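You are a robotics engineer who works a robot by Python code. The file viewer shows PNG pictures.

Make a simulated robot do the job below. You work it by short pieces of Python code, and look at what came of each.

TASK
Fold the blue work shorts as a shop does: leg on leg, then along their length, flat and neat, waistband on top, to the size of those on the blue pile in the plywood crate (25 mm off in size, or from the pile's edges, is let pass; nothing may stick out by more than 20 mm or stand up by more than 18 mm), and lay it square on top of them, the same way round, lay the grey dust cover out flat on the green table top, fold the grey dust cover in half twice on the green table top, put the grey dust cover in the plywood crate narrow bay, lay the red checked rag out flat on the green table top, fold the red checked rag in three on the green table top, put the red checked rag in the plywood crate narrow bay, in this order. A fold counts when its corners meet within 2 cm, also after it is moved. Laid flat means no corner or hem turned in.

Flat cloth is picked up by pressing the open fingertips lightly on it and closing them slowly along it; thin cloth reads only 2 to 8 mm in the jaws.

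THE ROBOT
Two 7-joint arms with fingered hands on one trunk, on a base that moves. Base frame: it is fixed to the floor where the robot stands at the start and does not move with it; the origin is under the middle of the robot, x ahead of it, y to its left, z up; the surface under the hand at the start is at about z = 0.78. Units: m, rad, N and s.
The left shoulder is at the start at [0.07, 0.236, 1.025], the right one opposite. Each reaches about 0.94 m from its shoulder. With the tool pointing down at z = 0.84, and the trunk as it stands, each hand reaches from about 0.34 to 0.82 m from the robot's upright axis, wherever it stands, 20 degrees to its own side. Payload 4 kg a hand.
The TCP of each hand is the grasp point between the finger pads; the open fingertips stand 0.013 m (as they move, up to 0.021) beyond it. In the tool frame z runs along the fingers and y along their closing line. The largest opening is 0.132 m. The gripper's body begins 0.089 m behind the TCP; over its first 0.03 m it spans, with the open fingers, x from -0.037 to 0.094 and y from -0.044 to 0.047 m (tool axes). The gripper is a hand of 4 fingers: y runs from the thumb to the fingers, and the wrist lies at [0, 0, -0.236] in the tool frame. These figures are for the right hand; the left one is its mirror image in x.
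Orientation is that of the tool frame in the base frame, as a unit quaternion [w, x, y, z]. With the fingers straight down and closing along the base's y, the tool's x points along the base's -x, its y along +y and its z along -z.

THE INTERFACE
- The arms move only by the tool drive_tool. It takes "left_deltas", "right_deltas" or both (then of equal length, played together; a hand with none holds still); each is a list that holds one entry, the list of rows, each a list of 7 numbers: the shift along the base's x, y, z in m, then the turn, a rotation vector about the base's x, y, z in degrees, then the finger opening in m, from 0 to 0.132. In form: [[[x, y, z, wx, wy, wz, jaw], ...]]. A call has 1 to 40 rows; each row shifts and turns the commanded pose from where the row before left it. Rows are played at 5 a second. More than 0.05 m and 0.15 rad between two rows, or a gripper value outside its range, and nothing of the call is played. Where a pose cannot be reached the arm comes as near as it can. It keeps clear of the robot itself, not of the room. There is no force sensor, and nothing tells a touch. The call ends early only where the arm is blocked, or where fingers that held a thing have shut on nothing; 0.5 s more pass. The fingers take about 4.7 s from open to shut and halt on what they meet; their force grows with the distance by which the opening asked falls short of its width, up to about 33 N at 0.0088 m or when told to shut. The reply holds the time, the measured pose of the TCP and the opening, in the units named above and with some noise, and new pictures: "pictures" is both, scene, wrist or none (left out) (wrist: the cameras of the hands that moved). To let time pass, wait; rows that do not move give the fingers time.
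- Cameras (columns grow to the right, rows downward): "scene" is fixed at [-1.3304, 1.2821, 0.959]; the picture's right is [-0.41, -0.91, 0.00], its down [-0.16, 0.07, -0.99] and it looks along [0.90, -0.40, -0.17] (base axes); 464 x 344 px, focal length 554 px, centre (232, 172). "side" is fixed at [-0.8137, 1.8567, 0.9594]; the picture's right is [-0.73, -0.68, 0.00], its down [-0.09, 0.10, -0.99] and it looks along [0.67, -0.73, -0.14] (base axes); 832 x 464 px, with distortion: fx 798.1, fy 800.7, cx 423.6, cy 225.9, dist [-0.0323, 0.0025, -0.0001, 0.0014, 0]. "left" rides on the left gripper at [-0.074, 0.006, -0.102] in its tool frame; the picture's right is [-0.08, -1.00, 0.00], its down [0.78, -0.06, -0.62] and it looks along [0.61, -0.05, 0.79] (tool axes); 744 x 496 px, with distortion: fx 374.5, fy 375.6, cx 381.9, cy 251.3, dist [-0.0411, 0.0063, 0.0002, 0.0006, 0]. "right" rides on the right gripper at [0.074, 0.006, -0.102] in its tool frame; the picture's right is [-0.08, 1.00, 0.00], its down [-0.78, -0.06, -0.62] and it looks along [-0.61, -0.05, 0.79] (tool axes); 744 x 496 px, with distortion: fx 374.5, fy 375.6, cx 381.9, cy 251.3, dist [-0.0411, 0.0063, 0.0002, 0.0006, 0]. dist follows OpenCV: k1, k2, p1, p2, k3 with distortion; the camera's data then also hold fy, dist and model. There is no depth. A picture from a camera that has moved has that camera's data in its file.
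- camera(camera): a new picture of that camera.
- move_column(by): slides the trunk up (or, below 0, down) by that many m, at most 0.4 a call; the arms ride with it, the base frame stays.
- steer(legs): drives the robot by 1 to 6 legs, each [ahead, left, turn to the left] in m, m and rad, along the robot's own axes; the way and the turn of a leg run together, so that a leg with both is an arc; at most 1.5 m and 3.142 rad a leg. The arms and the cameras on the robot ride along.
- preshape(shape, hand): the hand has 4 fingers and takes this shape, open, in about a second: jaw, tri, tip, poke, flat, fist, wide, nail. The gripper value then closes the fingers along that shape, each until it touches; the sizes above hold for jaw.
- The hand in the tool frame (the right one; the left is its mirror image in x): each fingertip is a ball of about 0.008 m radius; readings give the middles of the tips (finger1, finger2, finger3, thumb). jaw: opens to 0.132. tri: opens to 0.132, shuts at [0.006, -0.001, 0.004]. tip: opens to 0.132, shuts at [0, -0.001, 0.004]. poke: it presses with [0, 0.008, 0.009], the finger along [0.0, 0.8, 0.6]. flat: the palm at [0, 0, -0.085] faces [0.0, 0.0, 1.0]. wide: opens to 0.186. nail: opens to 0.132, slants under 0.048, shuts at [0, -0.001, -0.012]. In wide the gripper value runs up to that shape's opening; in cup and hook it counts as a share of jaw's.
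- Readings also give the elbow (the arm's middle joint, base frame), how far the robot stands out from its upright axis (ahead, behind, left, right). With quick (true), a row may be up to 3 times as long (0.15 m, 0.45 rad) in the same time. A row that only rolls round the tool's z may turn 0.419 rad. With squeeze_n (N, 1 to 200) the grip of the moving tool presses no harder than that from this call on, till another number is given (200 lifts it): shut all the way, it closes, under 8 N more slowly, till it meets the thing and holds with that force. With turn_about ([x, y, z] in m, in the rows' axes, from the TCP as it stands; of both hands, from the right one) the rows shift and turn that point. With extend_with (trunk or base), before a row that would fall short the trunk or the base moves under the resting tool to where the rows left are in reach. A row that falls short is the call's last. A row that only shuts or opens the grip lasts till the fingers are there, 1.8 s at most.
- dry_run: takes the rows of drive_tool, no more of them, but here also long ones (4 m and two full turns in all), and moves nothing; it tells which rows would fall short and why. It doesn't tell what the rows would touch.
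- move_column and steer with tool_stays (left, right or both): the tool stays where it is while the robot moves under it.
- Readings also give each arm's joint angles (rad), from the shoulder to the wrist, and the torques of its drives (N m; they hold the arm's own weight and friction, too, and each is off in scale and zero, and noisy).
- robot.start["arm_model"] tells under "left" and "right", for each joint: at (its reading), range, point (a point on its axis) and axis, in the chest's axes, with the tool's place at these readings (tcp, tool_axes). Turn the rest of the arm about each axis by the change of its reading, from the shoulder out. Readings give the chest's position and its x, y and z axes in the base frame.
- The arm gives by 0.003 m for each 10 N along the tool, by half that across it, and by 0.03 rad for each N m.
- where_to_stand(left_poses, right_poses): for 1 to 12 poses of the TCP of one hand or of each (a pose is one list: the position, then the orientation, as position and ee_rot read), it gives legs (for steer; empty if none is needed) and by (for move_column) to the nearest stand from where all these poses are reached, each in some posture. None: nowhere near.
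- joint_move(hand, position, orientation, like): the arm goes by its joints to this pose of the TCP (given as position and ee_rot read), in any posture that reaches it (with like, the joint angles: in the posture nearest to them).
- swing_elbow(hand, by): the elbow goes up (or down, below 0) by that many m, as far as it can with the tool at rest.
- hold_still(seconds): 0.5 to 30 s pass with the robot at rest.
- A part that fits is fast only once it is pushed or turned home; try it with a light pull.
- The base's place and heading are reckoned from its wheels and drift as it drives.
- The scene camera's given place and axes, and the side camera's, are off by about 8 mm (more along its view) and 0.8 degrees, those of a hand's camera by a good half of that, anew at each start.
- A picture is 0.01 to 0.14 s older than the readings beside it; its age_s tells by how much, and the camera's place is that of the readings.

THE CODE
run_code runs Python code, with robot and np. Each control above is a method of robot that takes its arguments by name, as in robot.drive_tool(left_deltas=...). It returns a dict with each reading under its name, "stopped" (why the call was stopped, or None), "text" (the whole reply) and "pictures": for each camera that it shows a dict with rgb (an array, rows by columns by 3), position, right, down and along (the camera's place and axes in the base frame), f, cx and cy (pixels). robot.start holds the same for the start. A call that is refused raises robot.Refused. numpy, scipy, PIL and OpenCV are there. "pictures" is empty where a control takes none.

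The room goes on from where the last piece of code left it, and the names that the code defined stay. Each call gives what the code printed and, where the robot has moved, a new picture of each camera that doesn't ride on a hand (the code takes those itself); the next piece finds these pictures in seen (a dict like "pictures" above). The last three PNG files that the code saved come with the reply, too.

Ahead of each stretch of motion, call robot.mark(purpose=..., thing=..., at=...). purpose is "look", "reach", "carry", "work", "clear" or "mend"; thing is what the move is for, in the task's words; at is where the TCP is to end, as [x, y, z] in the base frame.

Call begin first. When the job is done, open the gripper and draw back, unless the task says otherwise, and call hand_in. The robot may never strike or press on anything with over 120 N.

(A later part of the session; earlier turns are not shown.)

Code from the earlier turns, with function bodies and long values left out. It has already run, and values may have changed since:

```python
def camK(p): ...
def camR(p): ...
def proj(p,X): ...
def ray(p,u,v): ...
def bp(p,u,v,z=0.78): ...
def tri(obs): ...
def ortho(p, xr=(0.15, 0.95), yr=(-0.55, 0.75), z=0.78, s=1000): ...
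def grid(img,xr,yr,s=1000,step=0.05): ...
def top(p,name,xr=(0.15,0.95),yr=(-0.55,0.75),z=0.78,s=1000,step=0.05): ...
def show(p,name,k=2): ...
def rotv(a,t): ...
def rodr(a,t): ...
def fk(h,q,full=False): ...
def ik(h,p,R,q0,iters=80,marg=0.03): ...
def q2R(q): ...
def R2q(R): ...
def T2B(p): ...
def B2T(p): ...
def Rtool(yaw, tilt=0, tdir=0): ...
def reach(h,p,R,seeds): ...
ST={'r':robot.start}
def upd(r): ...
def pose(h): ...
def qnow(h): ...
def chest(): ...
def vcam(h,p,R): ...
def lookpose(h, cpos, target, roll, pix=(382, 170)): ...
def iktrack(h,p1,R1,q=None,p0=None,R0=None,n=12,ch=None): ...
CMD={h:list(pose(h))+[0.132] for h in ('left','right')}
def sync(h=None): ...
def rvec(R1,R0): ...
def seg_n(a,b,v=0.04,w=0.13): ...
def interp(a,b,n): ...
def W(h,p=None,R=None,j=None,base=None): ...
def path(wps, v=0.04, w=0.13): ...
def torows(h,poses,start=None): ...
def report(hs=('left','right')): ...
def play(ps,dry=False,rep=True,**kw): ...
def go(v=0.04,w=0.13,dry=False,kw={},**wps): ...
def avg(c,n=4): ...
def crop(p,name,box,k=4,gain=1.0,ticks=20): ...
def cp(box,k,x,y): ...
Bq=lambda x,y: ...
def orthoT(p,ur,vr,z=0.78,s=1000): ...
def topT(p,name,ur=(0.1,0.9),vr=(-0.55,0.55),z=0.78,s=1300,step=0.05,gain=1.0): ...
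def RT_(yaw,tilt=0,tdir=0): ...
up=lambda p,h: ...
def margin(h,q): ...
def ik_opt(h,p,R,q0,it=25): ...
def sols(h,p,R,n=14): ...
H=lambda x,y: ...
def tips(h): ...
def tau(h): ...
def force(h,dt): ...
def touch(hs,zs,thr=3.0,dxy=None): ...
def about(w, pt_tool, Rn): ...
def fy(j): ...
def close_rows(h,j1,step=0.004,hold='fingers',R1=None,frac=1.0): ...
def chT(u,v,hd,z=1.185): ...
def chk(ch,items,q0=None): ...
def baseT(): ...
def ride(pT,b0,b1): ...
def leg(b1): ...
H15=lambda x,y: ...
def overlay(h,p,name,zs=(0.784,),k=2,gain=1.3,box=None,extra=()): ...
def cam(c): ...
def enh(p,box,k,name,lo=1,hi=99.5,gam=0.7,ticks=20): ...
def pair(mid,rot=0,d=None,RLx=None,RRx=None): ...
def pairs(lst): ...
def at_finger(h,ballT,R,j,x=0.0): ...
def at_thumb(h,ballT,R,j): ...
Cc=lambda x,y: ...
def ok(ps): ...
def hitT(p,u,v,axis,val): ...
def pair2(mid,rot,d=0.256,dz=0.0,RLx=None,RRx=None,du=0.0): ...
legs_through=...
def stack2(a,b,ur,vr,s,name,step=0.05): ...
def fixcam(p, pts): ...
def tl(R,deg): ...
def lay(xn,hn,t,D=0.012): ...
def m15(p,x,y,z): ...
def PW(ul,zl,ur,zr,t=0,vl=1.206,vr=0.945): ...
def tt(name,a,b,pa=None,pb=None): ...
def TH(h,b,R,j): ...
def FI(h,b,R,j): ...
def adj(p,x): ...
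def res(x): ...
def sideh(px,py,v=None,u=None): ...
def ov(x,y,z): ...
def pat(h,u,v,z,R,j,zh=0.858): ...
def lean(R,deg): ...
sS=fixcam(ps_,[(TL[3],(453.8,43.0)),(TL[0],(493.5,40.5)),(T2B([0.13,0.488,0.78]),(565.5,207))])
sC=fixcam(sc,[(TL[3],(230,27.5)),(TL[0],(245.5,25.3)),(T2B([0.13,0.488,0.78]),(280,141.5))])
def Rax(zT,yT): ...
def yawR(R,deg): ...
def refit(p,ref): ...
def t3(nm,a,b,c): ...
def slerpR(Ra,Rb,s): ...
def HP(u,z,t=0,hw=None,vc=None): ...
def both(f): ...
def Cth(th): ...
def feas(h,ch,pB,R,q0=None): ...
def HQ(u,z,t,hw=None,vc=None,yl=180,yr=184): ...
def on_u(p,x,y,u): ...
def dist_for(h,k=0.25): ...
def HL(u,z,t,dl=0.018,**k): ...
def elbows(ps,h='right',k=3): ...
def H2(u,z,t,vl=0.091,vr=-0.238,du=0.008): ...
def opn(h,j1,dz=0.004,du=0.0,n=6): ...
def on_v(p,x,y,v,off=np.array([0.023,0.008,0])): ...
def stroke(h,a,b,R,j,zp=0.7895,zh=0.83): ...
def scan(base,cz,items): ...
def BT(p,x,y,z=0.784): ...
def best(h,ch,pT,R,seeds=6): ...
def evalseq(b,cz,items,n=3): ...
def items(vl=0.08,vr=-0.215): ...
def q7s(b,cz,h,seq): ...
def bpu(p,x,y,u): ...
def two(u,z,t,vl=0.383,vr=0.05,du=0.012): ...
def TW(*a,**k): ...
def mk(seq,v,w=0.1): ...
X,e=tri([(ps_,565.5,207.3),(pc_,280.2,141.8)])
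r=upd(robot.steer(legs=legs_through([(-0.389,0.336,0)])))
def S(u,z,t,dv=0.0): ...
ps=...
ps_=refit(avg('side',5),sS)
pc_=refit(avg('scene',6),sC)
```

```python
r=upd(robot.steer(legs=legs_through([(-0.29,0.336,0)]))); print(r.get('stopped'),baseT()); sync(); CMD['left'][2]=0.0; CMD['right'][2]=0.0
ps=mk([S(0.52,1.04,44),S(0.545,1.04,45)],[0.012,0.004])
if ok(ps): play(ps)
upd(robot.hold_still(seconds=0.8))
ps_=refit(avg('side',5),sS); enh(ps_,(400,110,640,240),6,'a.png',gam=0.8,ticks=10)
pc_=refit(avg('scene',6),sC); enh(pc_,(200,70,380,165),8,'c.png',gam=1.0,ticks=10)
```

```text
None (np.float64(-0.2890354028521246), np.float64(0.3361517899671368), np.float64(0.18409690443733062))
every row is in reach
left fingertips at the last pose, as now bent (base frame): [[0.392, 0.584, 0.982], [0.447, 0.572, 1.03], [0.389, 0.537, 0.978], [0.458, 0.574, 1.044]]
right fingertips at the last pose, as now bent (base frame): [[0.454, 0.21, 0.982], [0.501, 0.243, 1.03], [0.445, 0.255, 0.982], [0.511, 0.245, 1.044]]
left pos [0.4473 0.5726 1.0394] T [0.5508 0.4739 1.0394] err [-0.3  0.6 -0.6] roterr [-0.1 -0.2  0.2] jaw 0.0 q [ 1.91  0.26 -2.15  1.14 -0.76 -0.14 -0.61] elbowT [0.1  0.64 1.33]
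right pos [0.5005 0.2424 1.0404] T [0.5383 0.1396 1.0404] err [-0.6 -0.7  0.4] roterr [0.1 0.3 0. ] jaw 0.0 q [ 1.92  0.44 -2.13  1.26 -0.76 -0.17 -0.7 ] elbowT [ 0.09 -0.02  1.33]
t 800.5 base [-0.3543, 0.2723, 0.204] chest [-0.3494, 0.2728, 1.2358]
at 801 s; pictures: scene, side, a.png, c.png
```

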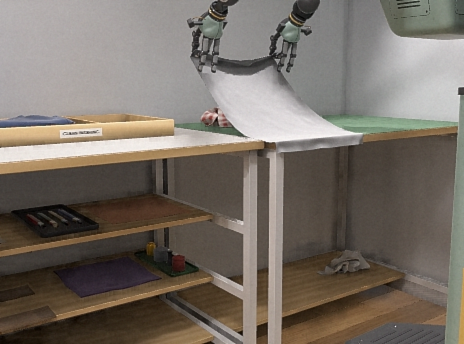

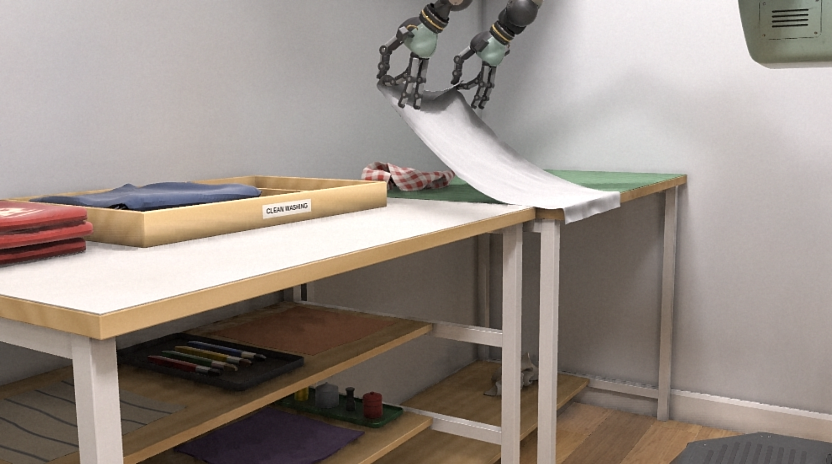

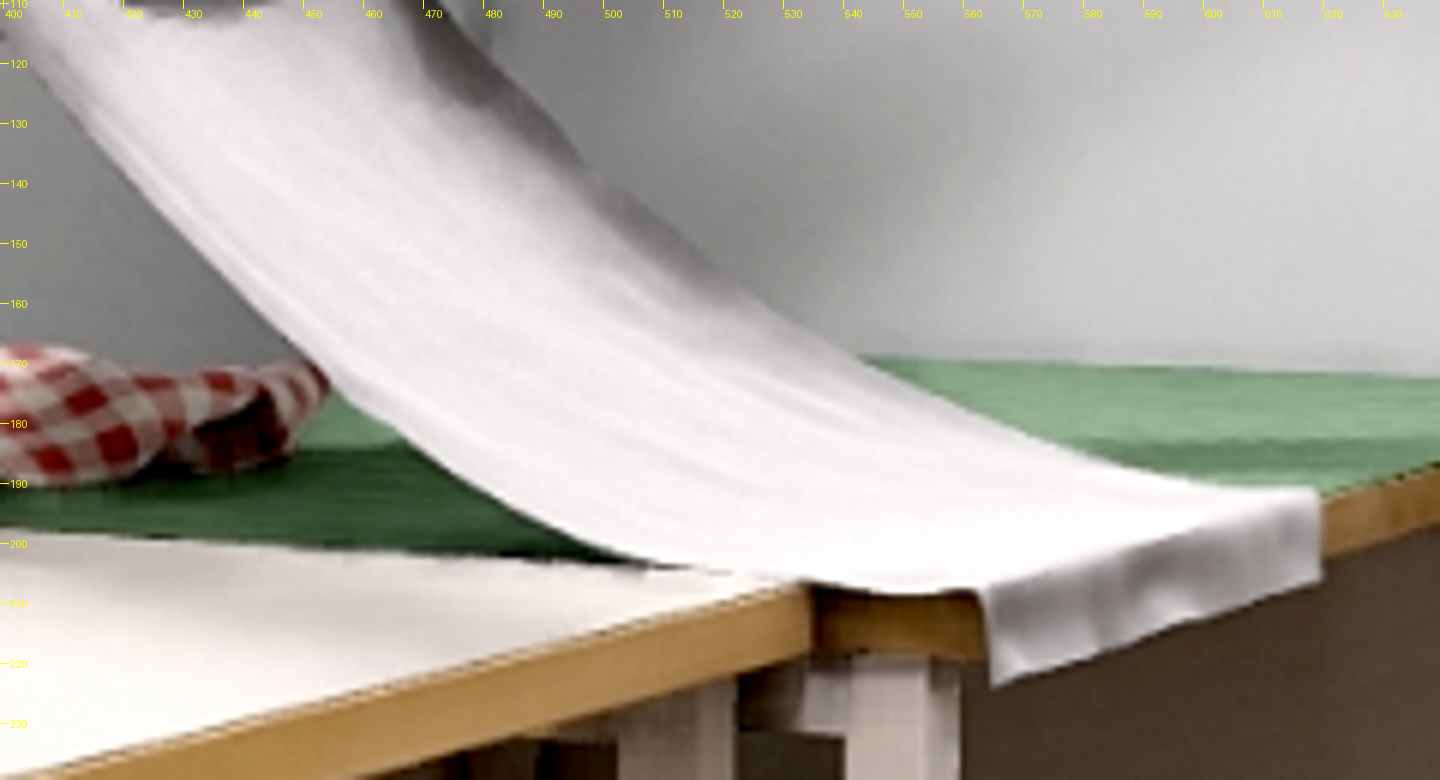

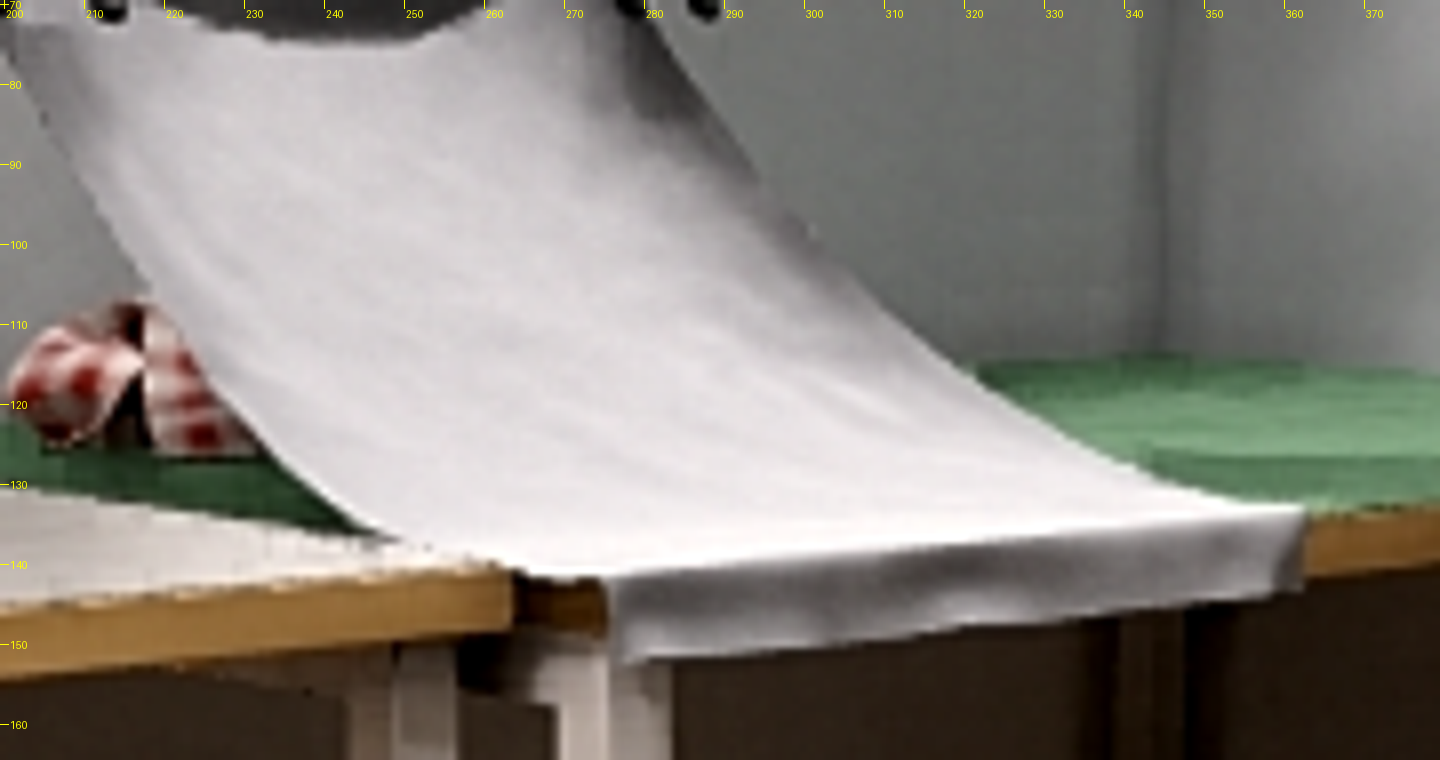

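```python
ps=mk([S(0.575,1.015,47)],[0.004])
if ok(ps): play(ps,rep=False)
upd(robot.hold_still(seconds=1.2))
ps_=refit(avg('side',5),sS); enh(ps_,(400,110,640,240),6,'a.png',gam=0.8,ticks=10)
pc_=refit(avg('scene',6),sC); enh(pc_,(200,70,380,165),8,'c.png',gam=1.0,ticks=10)
```

```text
every row is in reach
left fingertips at the last pose, as now bent (base frame): [[0.424, 0.59, 0.955], [0.477, 0.577, 1.005], [0.422, 0.543, 0.951], [0.487, 0.579, 1.019]]
right fingertips at the last pose, as now bent (base frame): [[0.486, 0.215, 0.955], [0.531, 0.248, 1.005], [0.477, 0.26, 0.955], [0.541, 0.25, 1.019]]
at 805 s; pictures: scene, side, a.png, c.png
```

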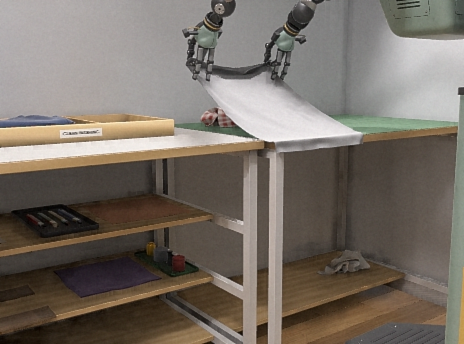

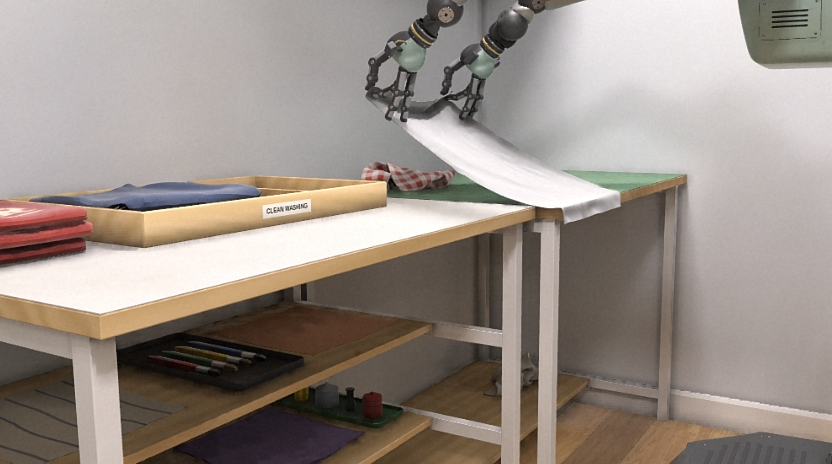

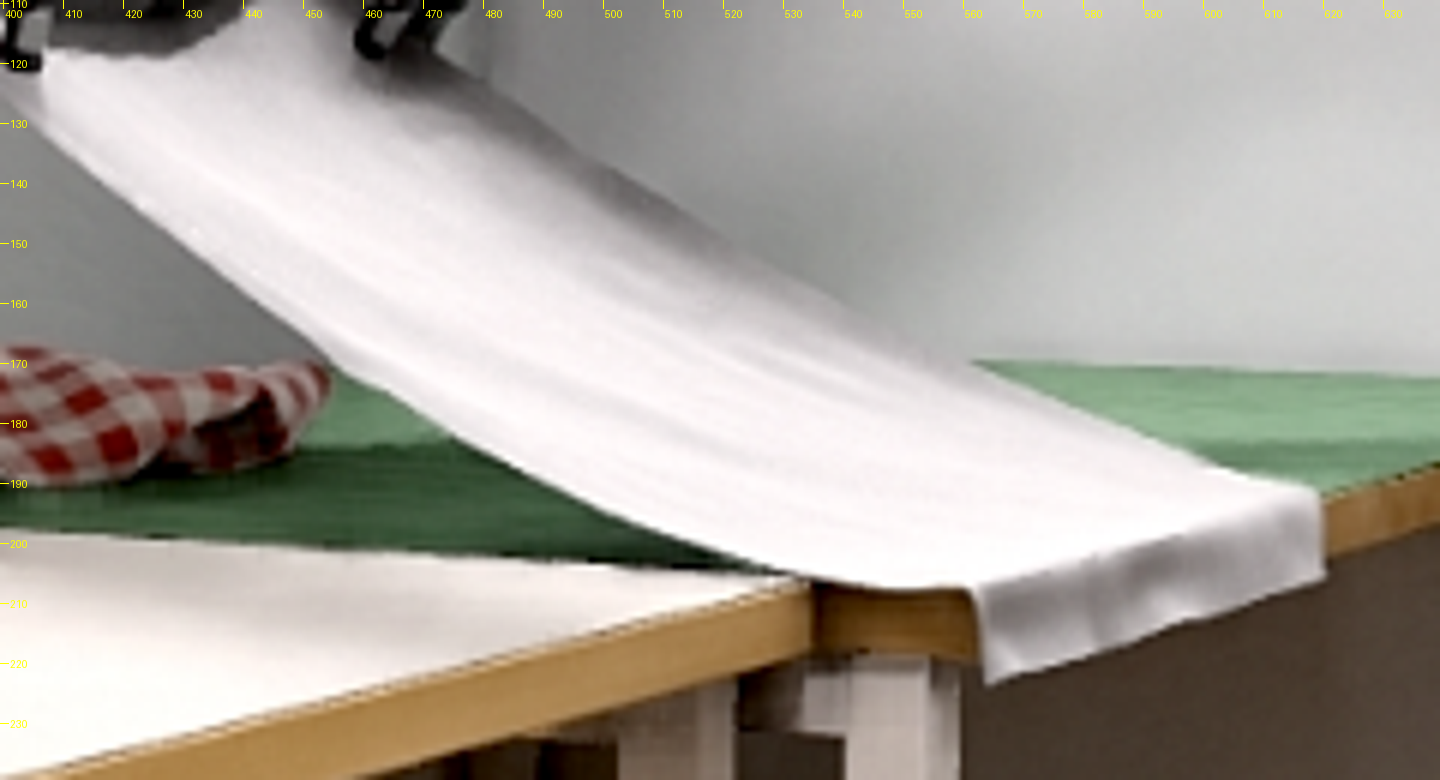

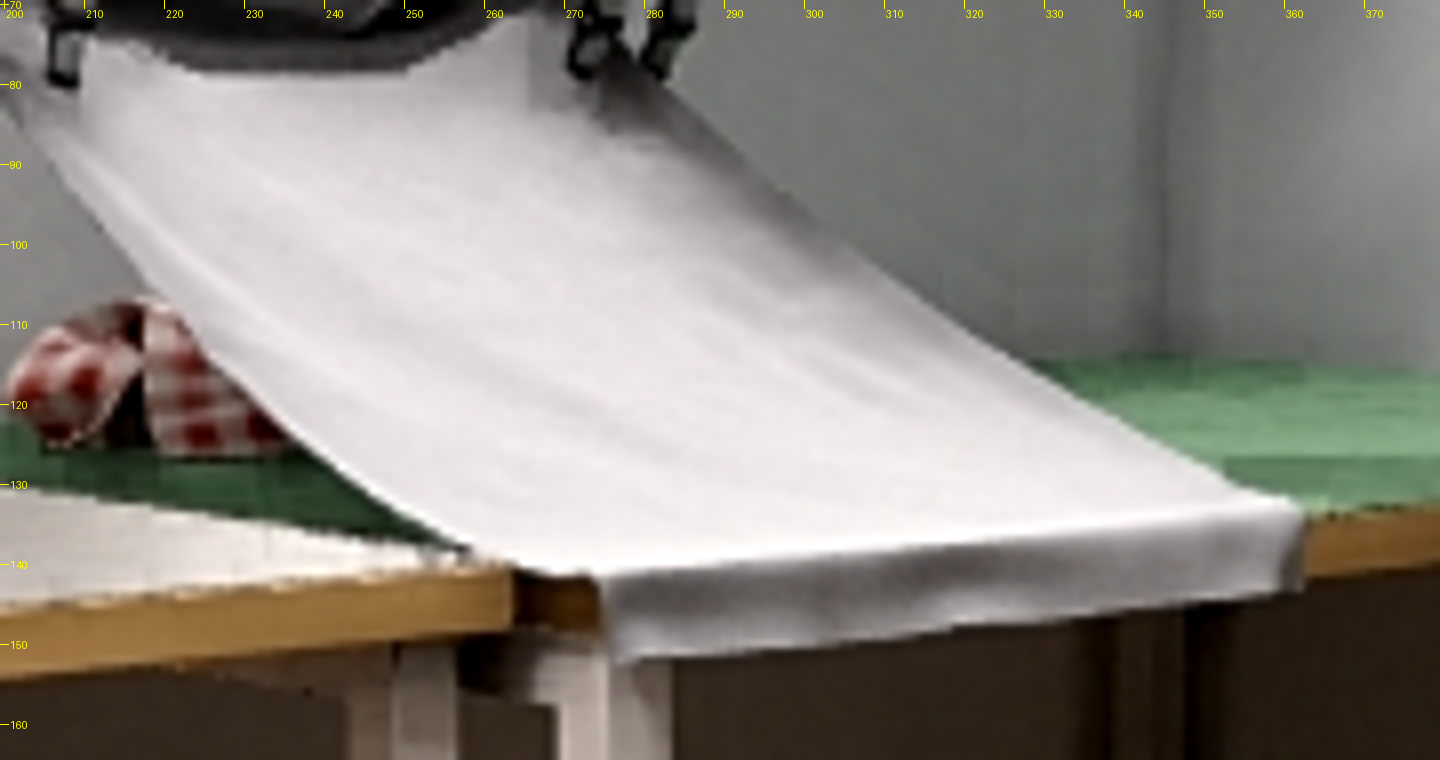

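```python
ps=mk([S(0.604,0.985,50)],[0.004])
if ok(ps): play(ps,rep=False)
upd(robot.hold_still(seconds=1.2))
ps_=refit(avg('side',5),sS); enh(ps_,(400,110,640,240),6,'a.png',gam=0.8,ticks=10)
pc_=refit(avg('scene',6),sC); enh(pc_,(200,70,380,165),8,'c.png',gam=1.0,ticks=10)
```

```text
every row is in reach
left fingertips at the last pose, as now bent (base frame): [[0.455, 0.595, 0.923], [0.506, 0.582, 0.975], [0.454, 0.548, 0.918], [0.516, 0.583, 0.99]]
right fingertips at the last pose, as now bent (base frame): [[0.518, 0.22, 0.923], [0.56, 0.252, 0.976], [0.508, 0.265, 0.923], [0.569, 0.254, 0.99]]
at 809 s; pictures: scene, side, a.png, c.png
```

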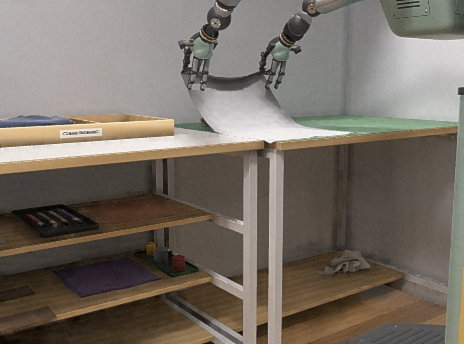

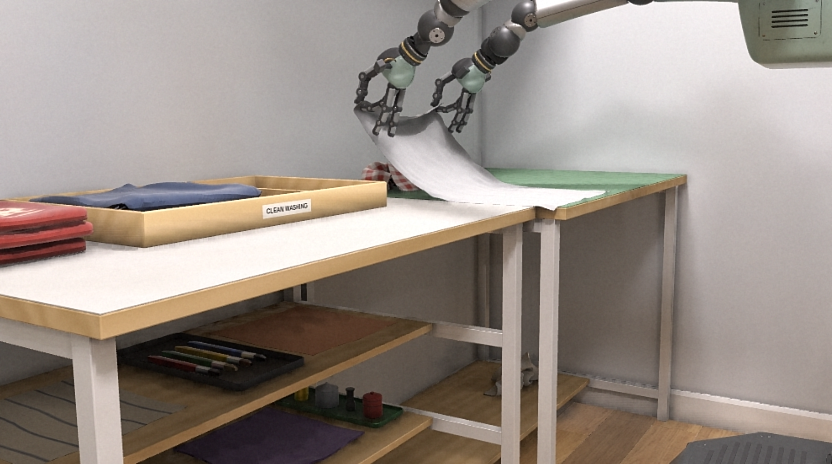

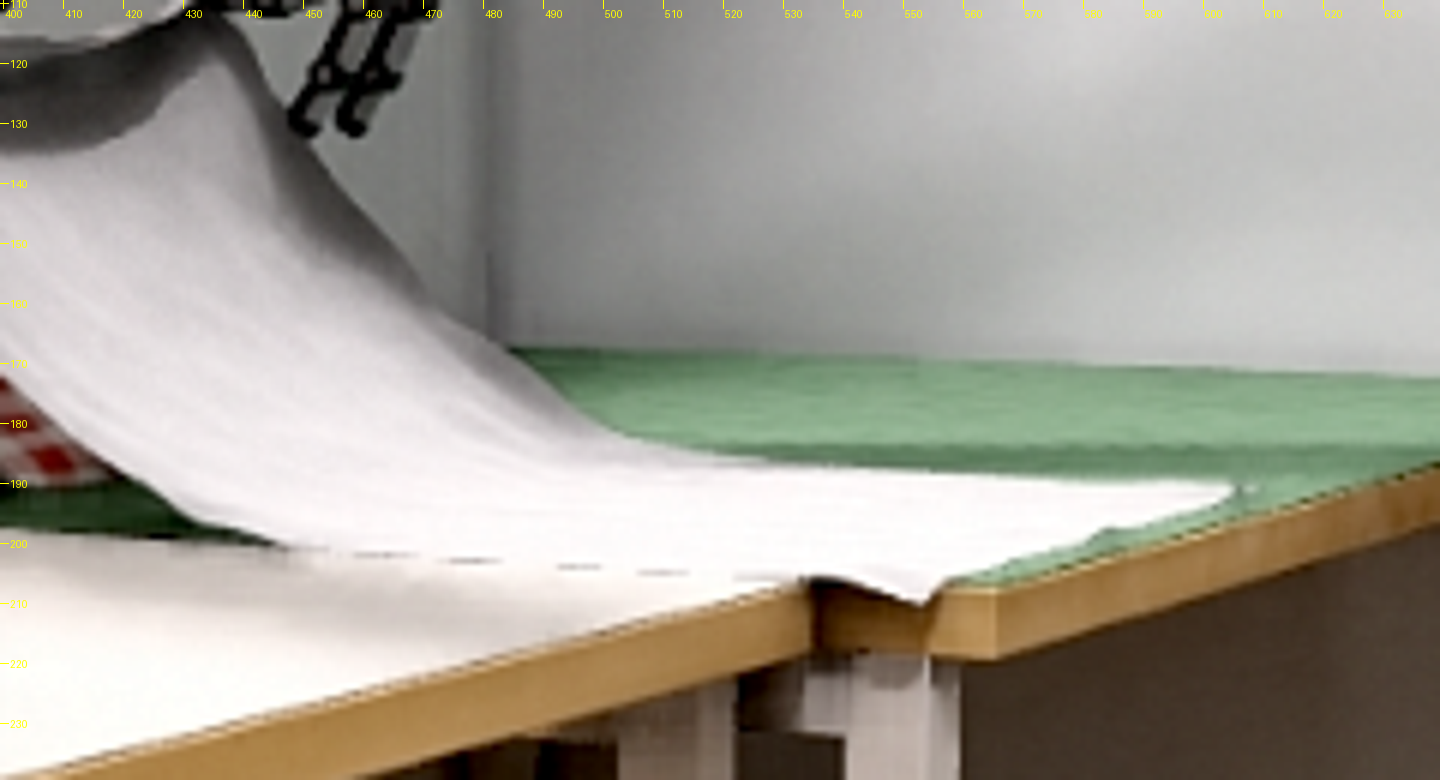

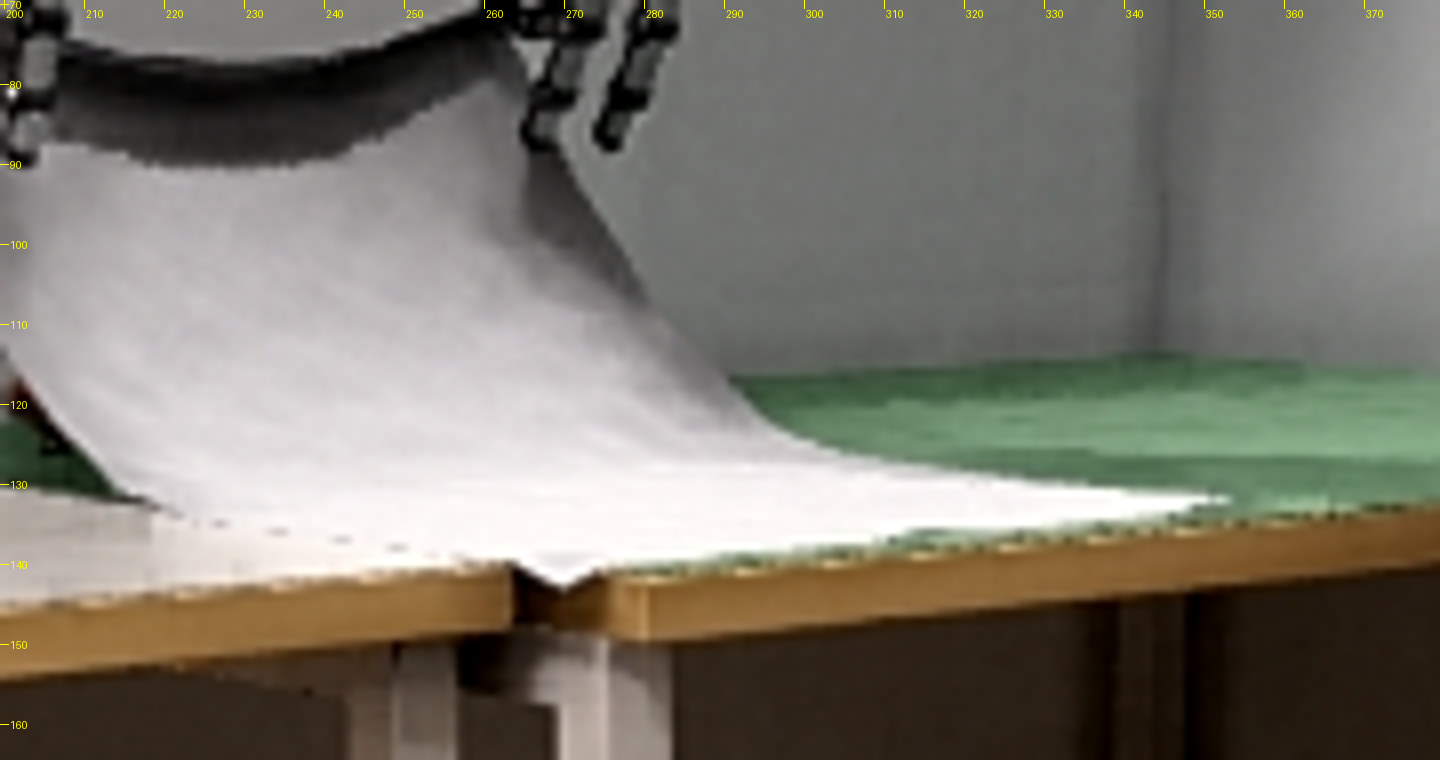

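```python
ps_=refit(avg('side',4),sS); pc_=refit(avg('scene',4),sC); pl=avg('left',3); pr=avg('right',3)
from PIL import Image
Image.fromarray(ps_['rgb']).save('a.png')
Image.fromarray(np.hstack([pl['rgb'],pr['rgb']])).save('b.png')
enh(pc_,(200,40,440,200),5,'c.png')
report()
```

```text
left pos [0.5071 0.5819 0.9851] T [0.6113 0.4713 0.9851] err [1.2 0.5 0.1] roterr [ 0.   0.  -0.4] jaw 0.0 q [ 1.7   0.14 -2.15  0.79 -0.6  -0.14 -0.76] elbowT [0.12 0.6  1.26]
right pos [0.559  0.2519 0.9852] T [0.5975 0.1375 0.9852] err [-0.4 -0.6  0.2] roterr [0.  0.3 0.1] jaw 0.0 q [ 1.73  0.34 -2.11  0.98 -0.57 -0.19 -0.83] elbowT [0.11 0.01 1.27]
t 809.1 base [-0.3543, 0.2723, 0.204] chest [-0.3488, 0.2728, 1.2355]
at 809 s; pictures: a.png, b.png, c.png
```

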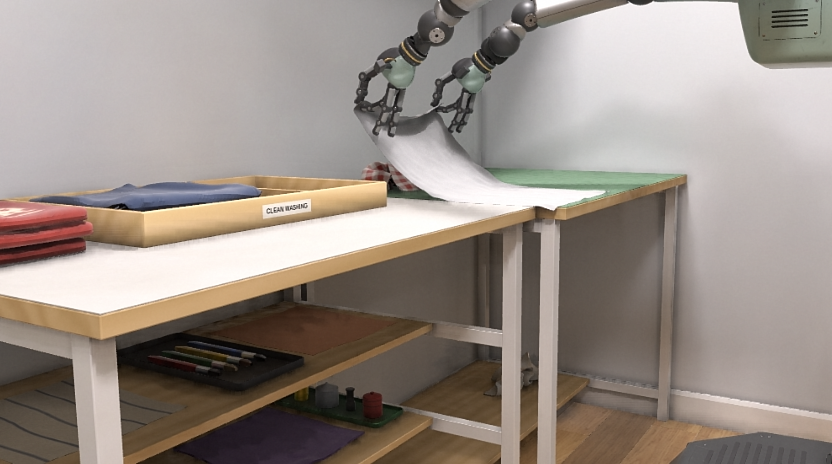

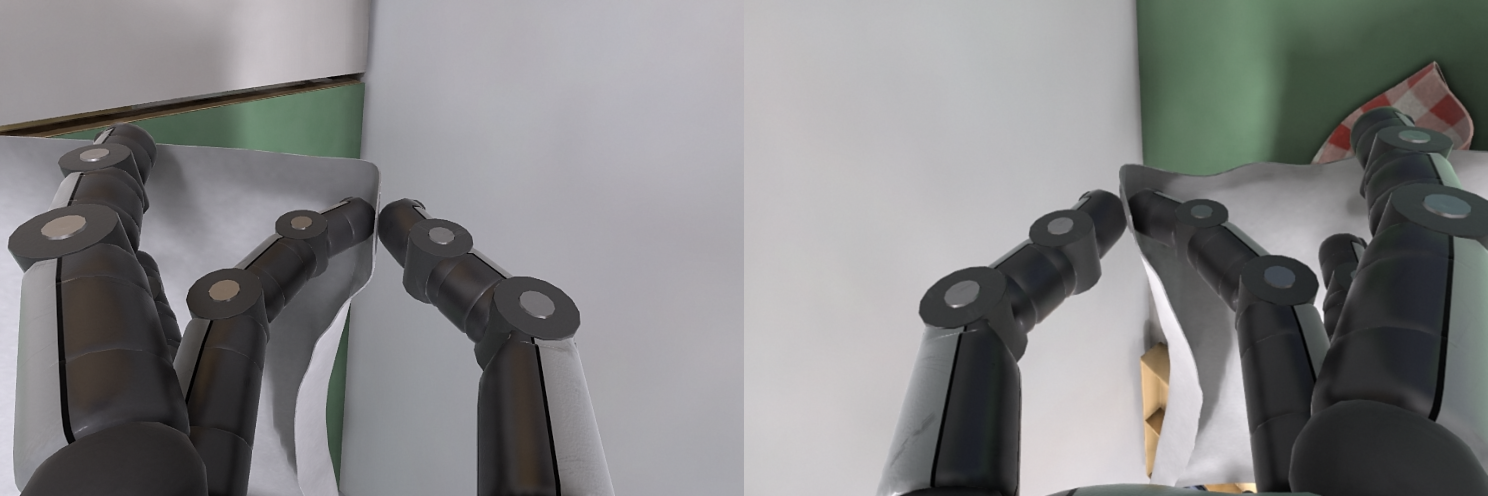

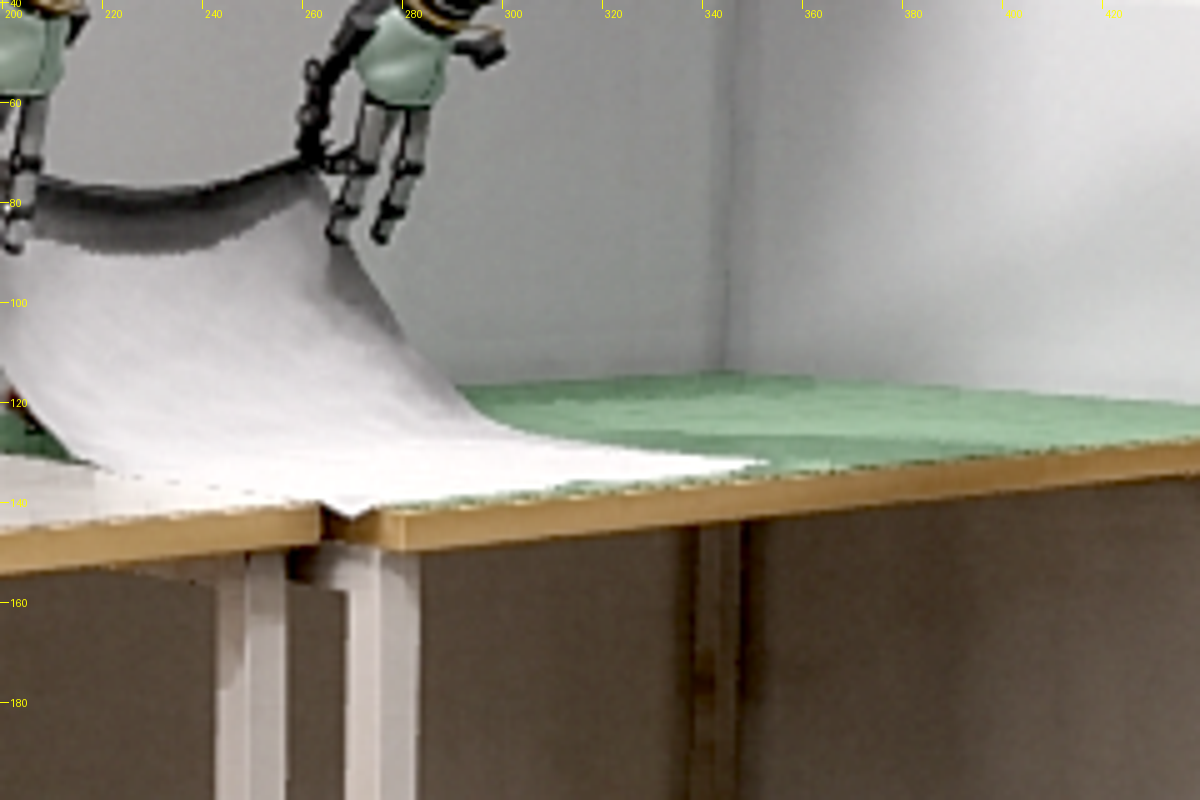

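```python
ps_=refit(avg('side',8),sS); pc_=refit(avg('scene',8),sC)
enh(ps_,(500,170,640,240),9,'a.png',gam=1.0,ticks=10)
enh(pc_,(250,115,370,160),10,'b.png',gam=1.0,ticks=10)
for n,a,b in [('L',(553,210),(270,143)),('R',(606,190),(353,131.5))]:
    X,e=tri([(ps_,*a),(pc_,*b)]); print(n,np.round(B2T(X),3),e, BT(ps_,*a,0.777),BT(pc_,*b,0.777))
print(np.round(B2T(tips('left')[0]),3),[np.round(B2T(x),3) for x in tips('left')],[np.round(B2T(x),3) for x in tips('right')])
print(ST['r']['left_fingertips'],ST['r']['right_fingertips'])
```

```text
L [0.145 0.51  0.772] [array([0., 0.]), array([-0., -0.])] [0.129 0.55  0.777] [0.112 0.538 0.777]
R [0.153 0.155 0.78 ] [array([0. , 0.1]), array([-0. , -0.1])] [0.164 0.121 0.777] [0.173 0.132 0.777]
[0.565 0.494 0.922] [array([0.565, 0.494, 0.922]), array([0.611, 0.471, 0.974]), array([0.553, 0.448, 0.918]), array([0.621, 0.471, 0.99 ])] [array([0.551, 0.114, 0.923]), array([0.598, 0.137, 0.976]), array([0.549, 0.161, 0.922]), array([0.609, 0.137, 0.99 ])]
[[-0.0227, 0.0779, 0.0047], [0.0002, 0.0083, 0.0068], [0.0235, 0.0888, -0.0011], [0.0002, -0.0101, 0.0048]] [[0.0232, 0.0782, 0.0046], [0.0005, 0.007, 0.0067], [-0.0233, 0.079, 0.0038], [0.0005, -0.0106, 0.0058]]
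at 809 s; pictures: a.png, b.png
```

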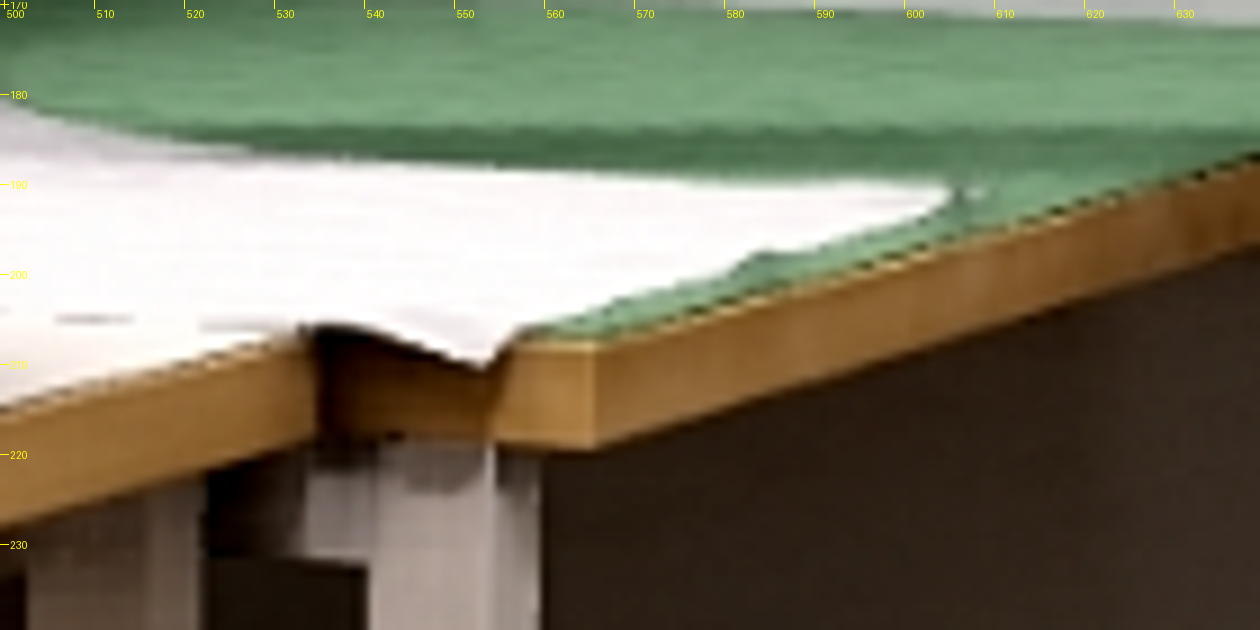

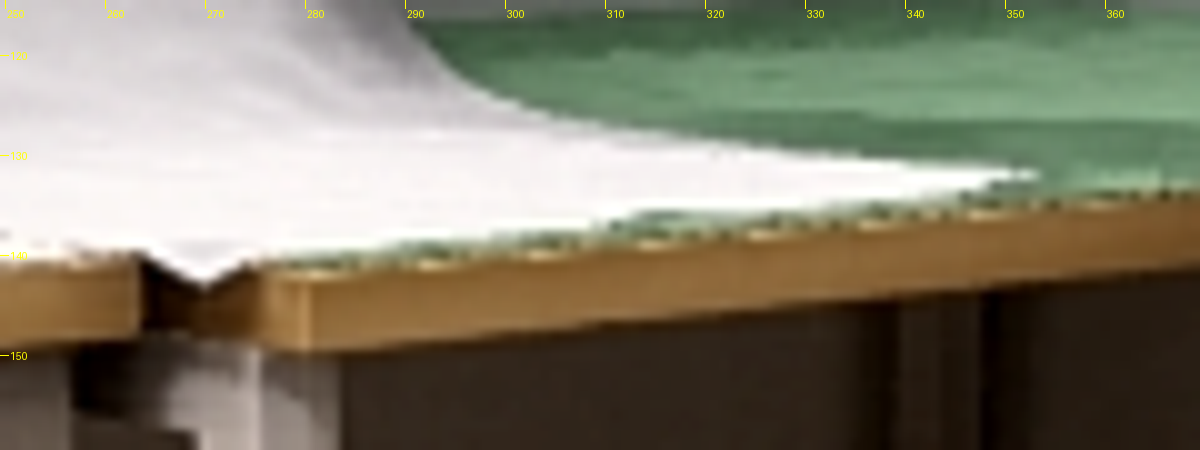

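```python
X,e=tri([(ps_,565.5,207.5),(pc_,280,141.5)]); print('table corner',np.round(B2T(X),3),e)
seq=[S(0.545,1.018,44),S(0.465,1.038,38),S(0.38,0.985,35),S(0.29,0.90,33),S(0.225,0.84,32),S(0.172,0.797,32)]
ps=mk(seq,[0.025]*6)
print(len(ps['left'])); ok(ps); print(elbows(ps))
```

```text
table corner [0.128 0.488 0.776] [array([ 0. , -0.1]), array([-0. ,  0.1])]
24
every row is in reach
left fingertips at the last pose, as now bent (base frame): [[0.011, 0.523, 0.753], [0.075, 0.512, 0.787], [0.009, 0.475, 0.751], [0.089, 0.515, 0.799]]
right fingertips at the last pose, as now bent (base frame): [[0.074, 0.148, 0.753], [0.13, 0.183, 0.788], [0.065, 0.193, 0.753], [0.143, 0.185, 0.799]]
[-0.035 -0.058 -0.077 -0.093 -0.105 -0.113 -0.119 -0.127 -0.127]
at 809 s; pictures: scene, side
```

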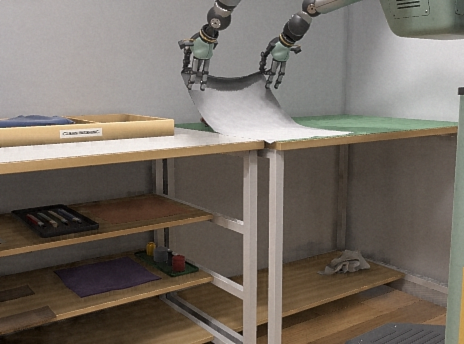

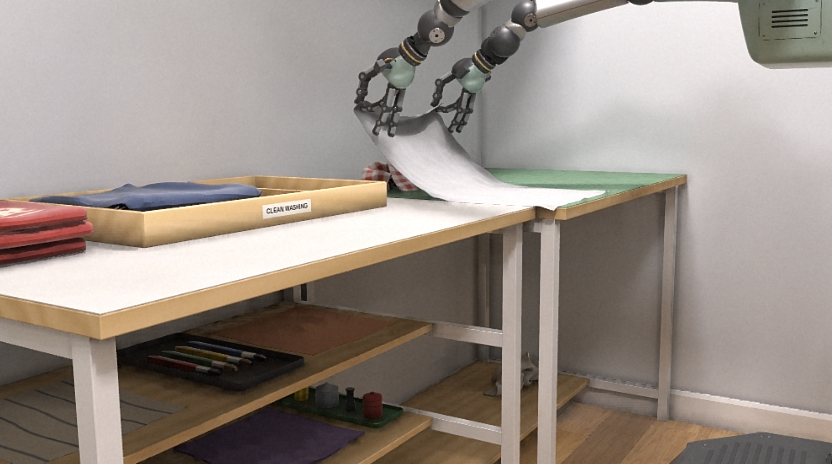

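```python
seq=[S(0.545,1.018,44),S(0.465,1.038,36),S(0.38,0.985,30),S(0.29,0.905,26),S(0.225,0.855,24)]
ps=mk(seq,[0.022]*5)
if ok(ps):
    robot.mark(purpose='work',thing='grey dust cover',at=[float(x) for x in ps['left'][-1][0]])
    play(ps)
    pl=avg('left',3); pr=avg('right',3)
    Image.fromarray(np.hstack([pl['rgb'],pr['rgb']])).save('b.png')
```

```text
every row is in reach
left fingertips at the last pose, as now bent (base frame): [[0.058, 0.53, 0.82], [0.127, 0.52, 0.846], [0.055, 0.483, 0.82], [0.142, 0.523, 0.855]]
right fingertips at the last pose, as now bent (base frame): [[0.121, 0.156, 0.82], [0.181, 0.191, 0.846], [0.112, 0.201, 0.82], [0.195, 0.194, 0.855]]
left pos [0.1312 0.5222 0.8559] T [0.231  0.4864 0.8559] err [-0.2  1.   0.9] roterr [-0.1 -0.2 -0. ] jaw 0.0 q [ 1.79  0.56 -2.14  2.08 -1.03 -0.47 -0.14] elbowT [0.08 0.73 1.28]
right pos [0.1837 0.1923 0.8562] T [0.2178 0.1526 0.8562] err [-1.2 -0.   1.2] roterr [-0.1  0.   0. ] jaw 0.0 q [ 1.79  0.69 -2.15  2.14 -1.03 -0.5  -0.21] elbowT [ 0.06 -0.1   1.28]
t 814.1 base [-0.3543, 0.2723, 0.204] chest [-0.3509, 0.2727, 1.2335]
at 814 s; pictures: scene, side, b.png
```

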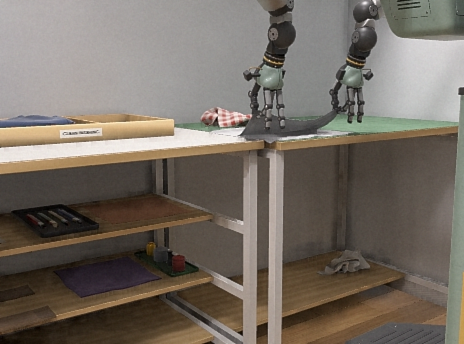

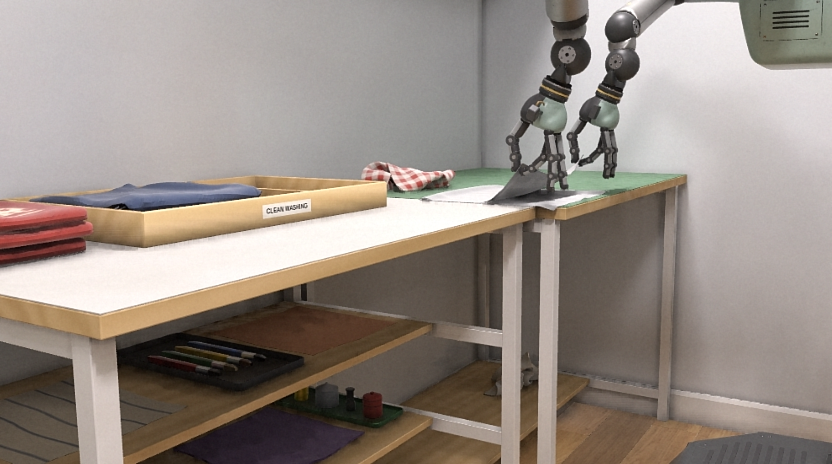

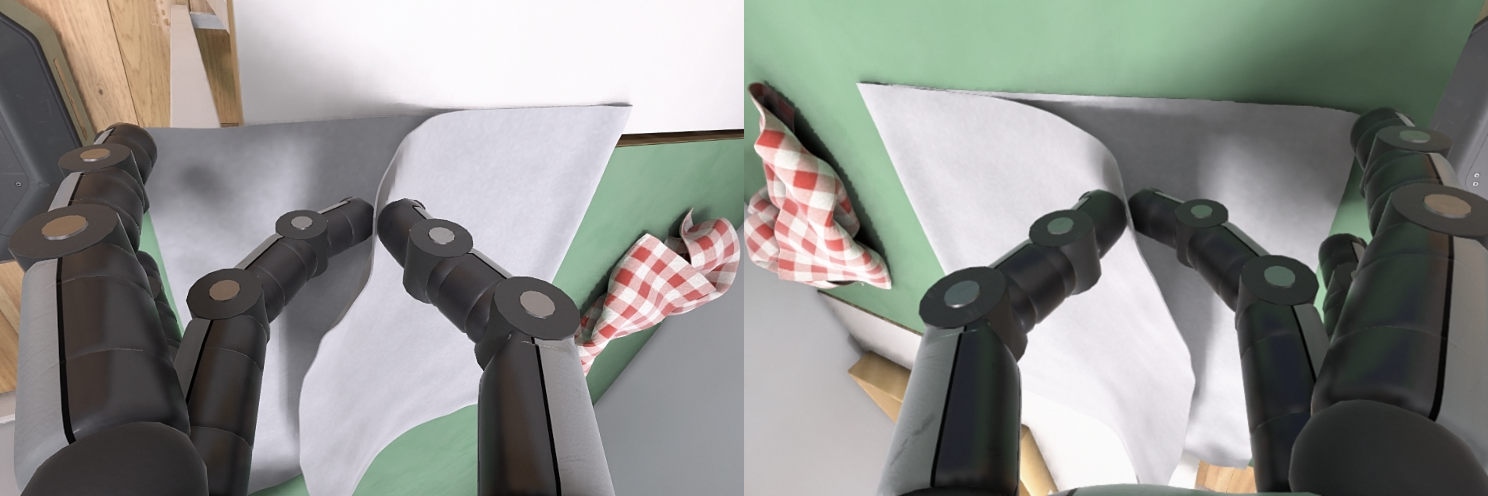

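```python
for n,p,pts in [('L',pl,[(160,127),(240,126),(400,116),(631,105),(148,215),(178,330),(565,260)]),('R',pr,[(596,111),(456,102),(117,84),(611,170),(578,270),(200,270)])]:
    for q in pts: print(n,q,BT(p,*q,0.782))
ps_=refit(avg('side',6),sS); pc_=refit(avg('scene',6),sC)
enh(ps_,(410,130,650,230),5,'a.png',gam=1.0,ticks=10)
enh(pl,(300,90,480,330),4,'b.png',gam=0.8)
enh(pr,(300,90,480,330),4,'c.png',gam=0.8)
```

```text
L (160, 127) [0.168 0.501 0.782]
L (240, 126) [0.198 0.499 0.782]
L (400, 116) [0.274 0.498 0.782]
L (631, 105) [0.452 0.496 0.782]
L (148, 215) [0.153 0.463 0.782]
L (178, 330) [0.148 0.388 0.782]
L (565, 260) [0.461 0.355 0.782]
R (596, 111) [0.156 0.133 0.782]
R (456, 102) [0.212 0.133 0.782]
R (117, 84) [0.445 0.13  0.782]
R (611, 170) [0.145 0.157 0.782]
R (578, 270) [0.145 0.213 0.782]
R (200, 270) [0.451 0.298 0.782]
at 814 s; pictures: a.png, b.png, c.png
```

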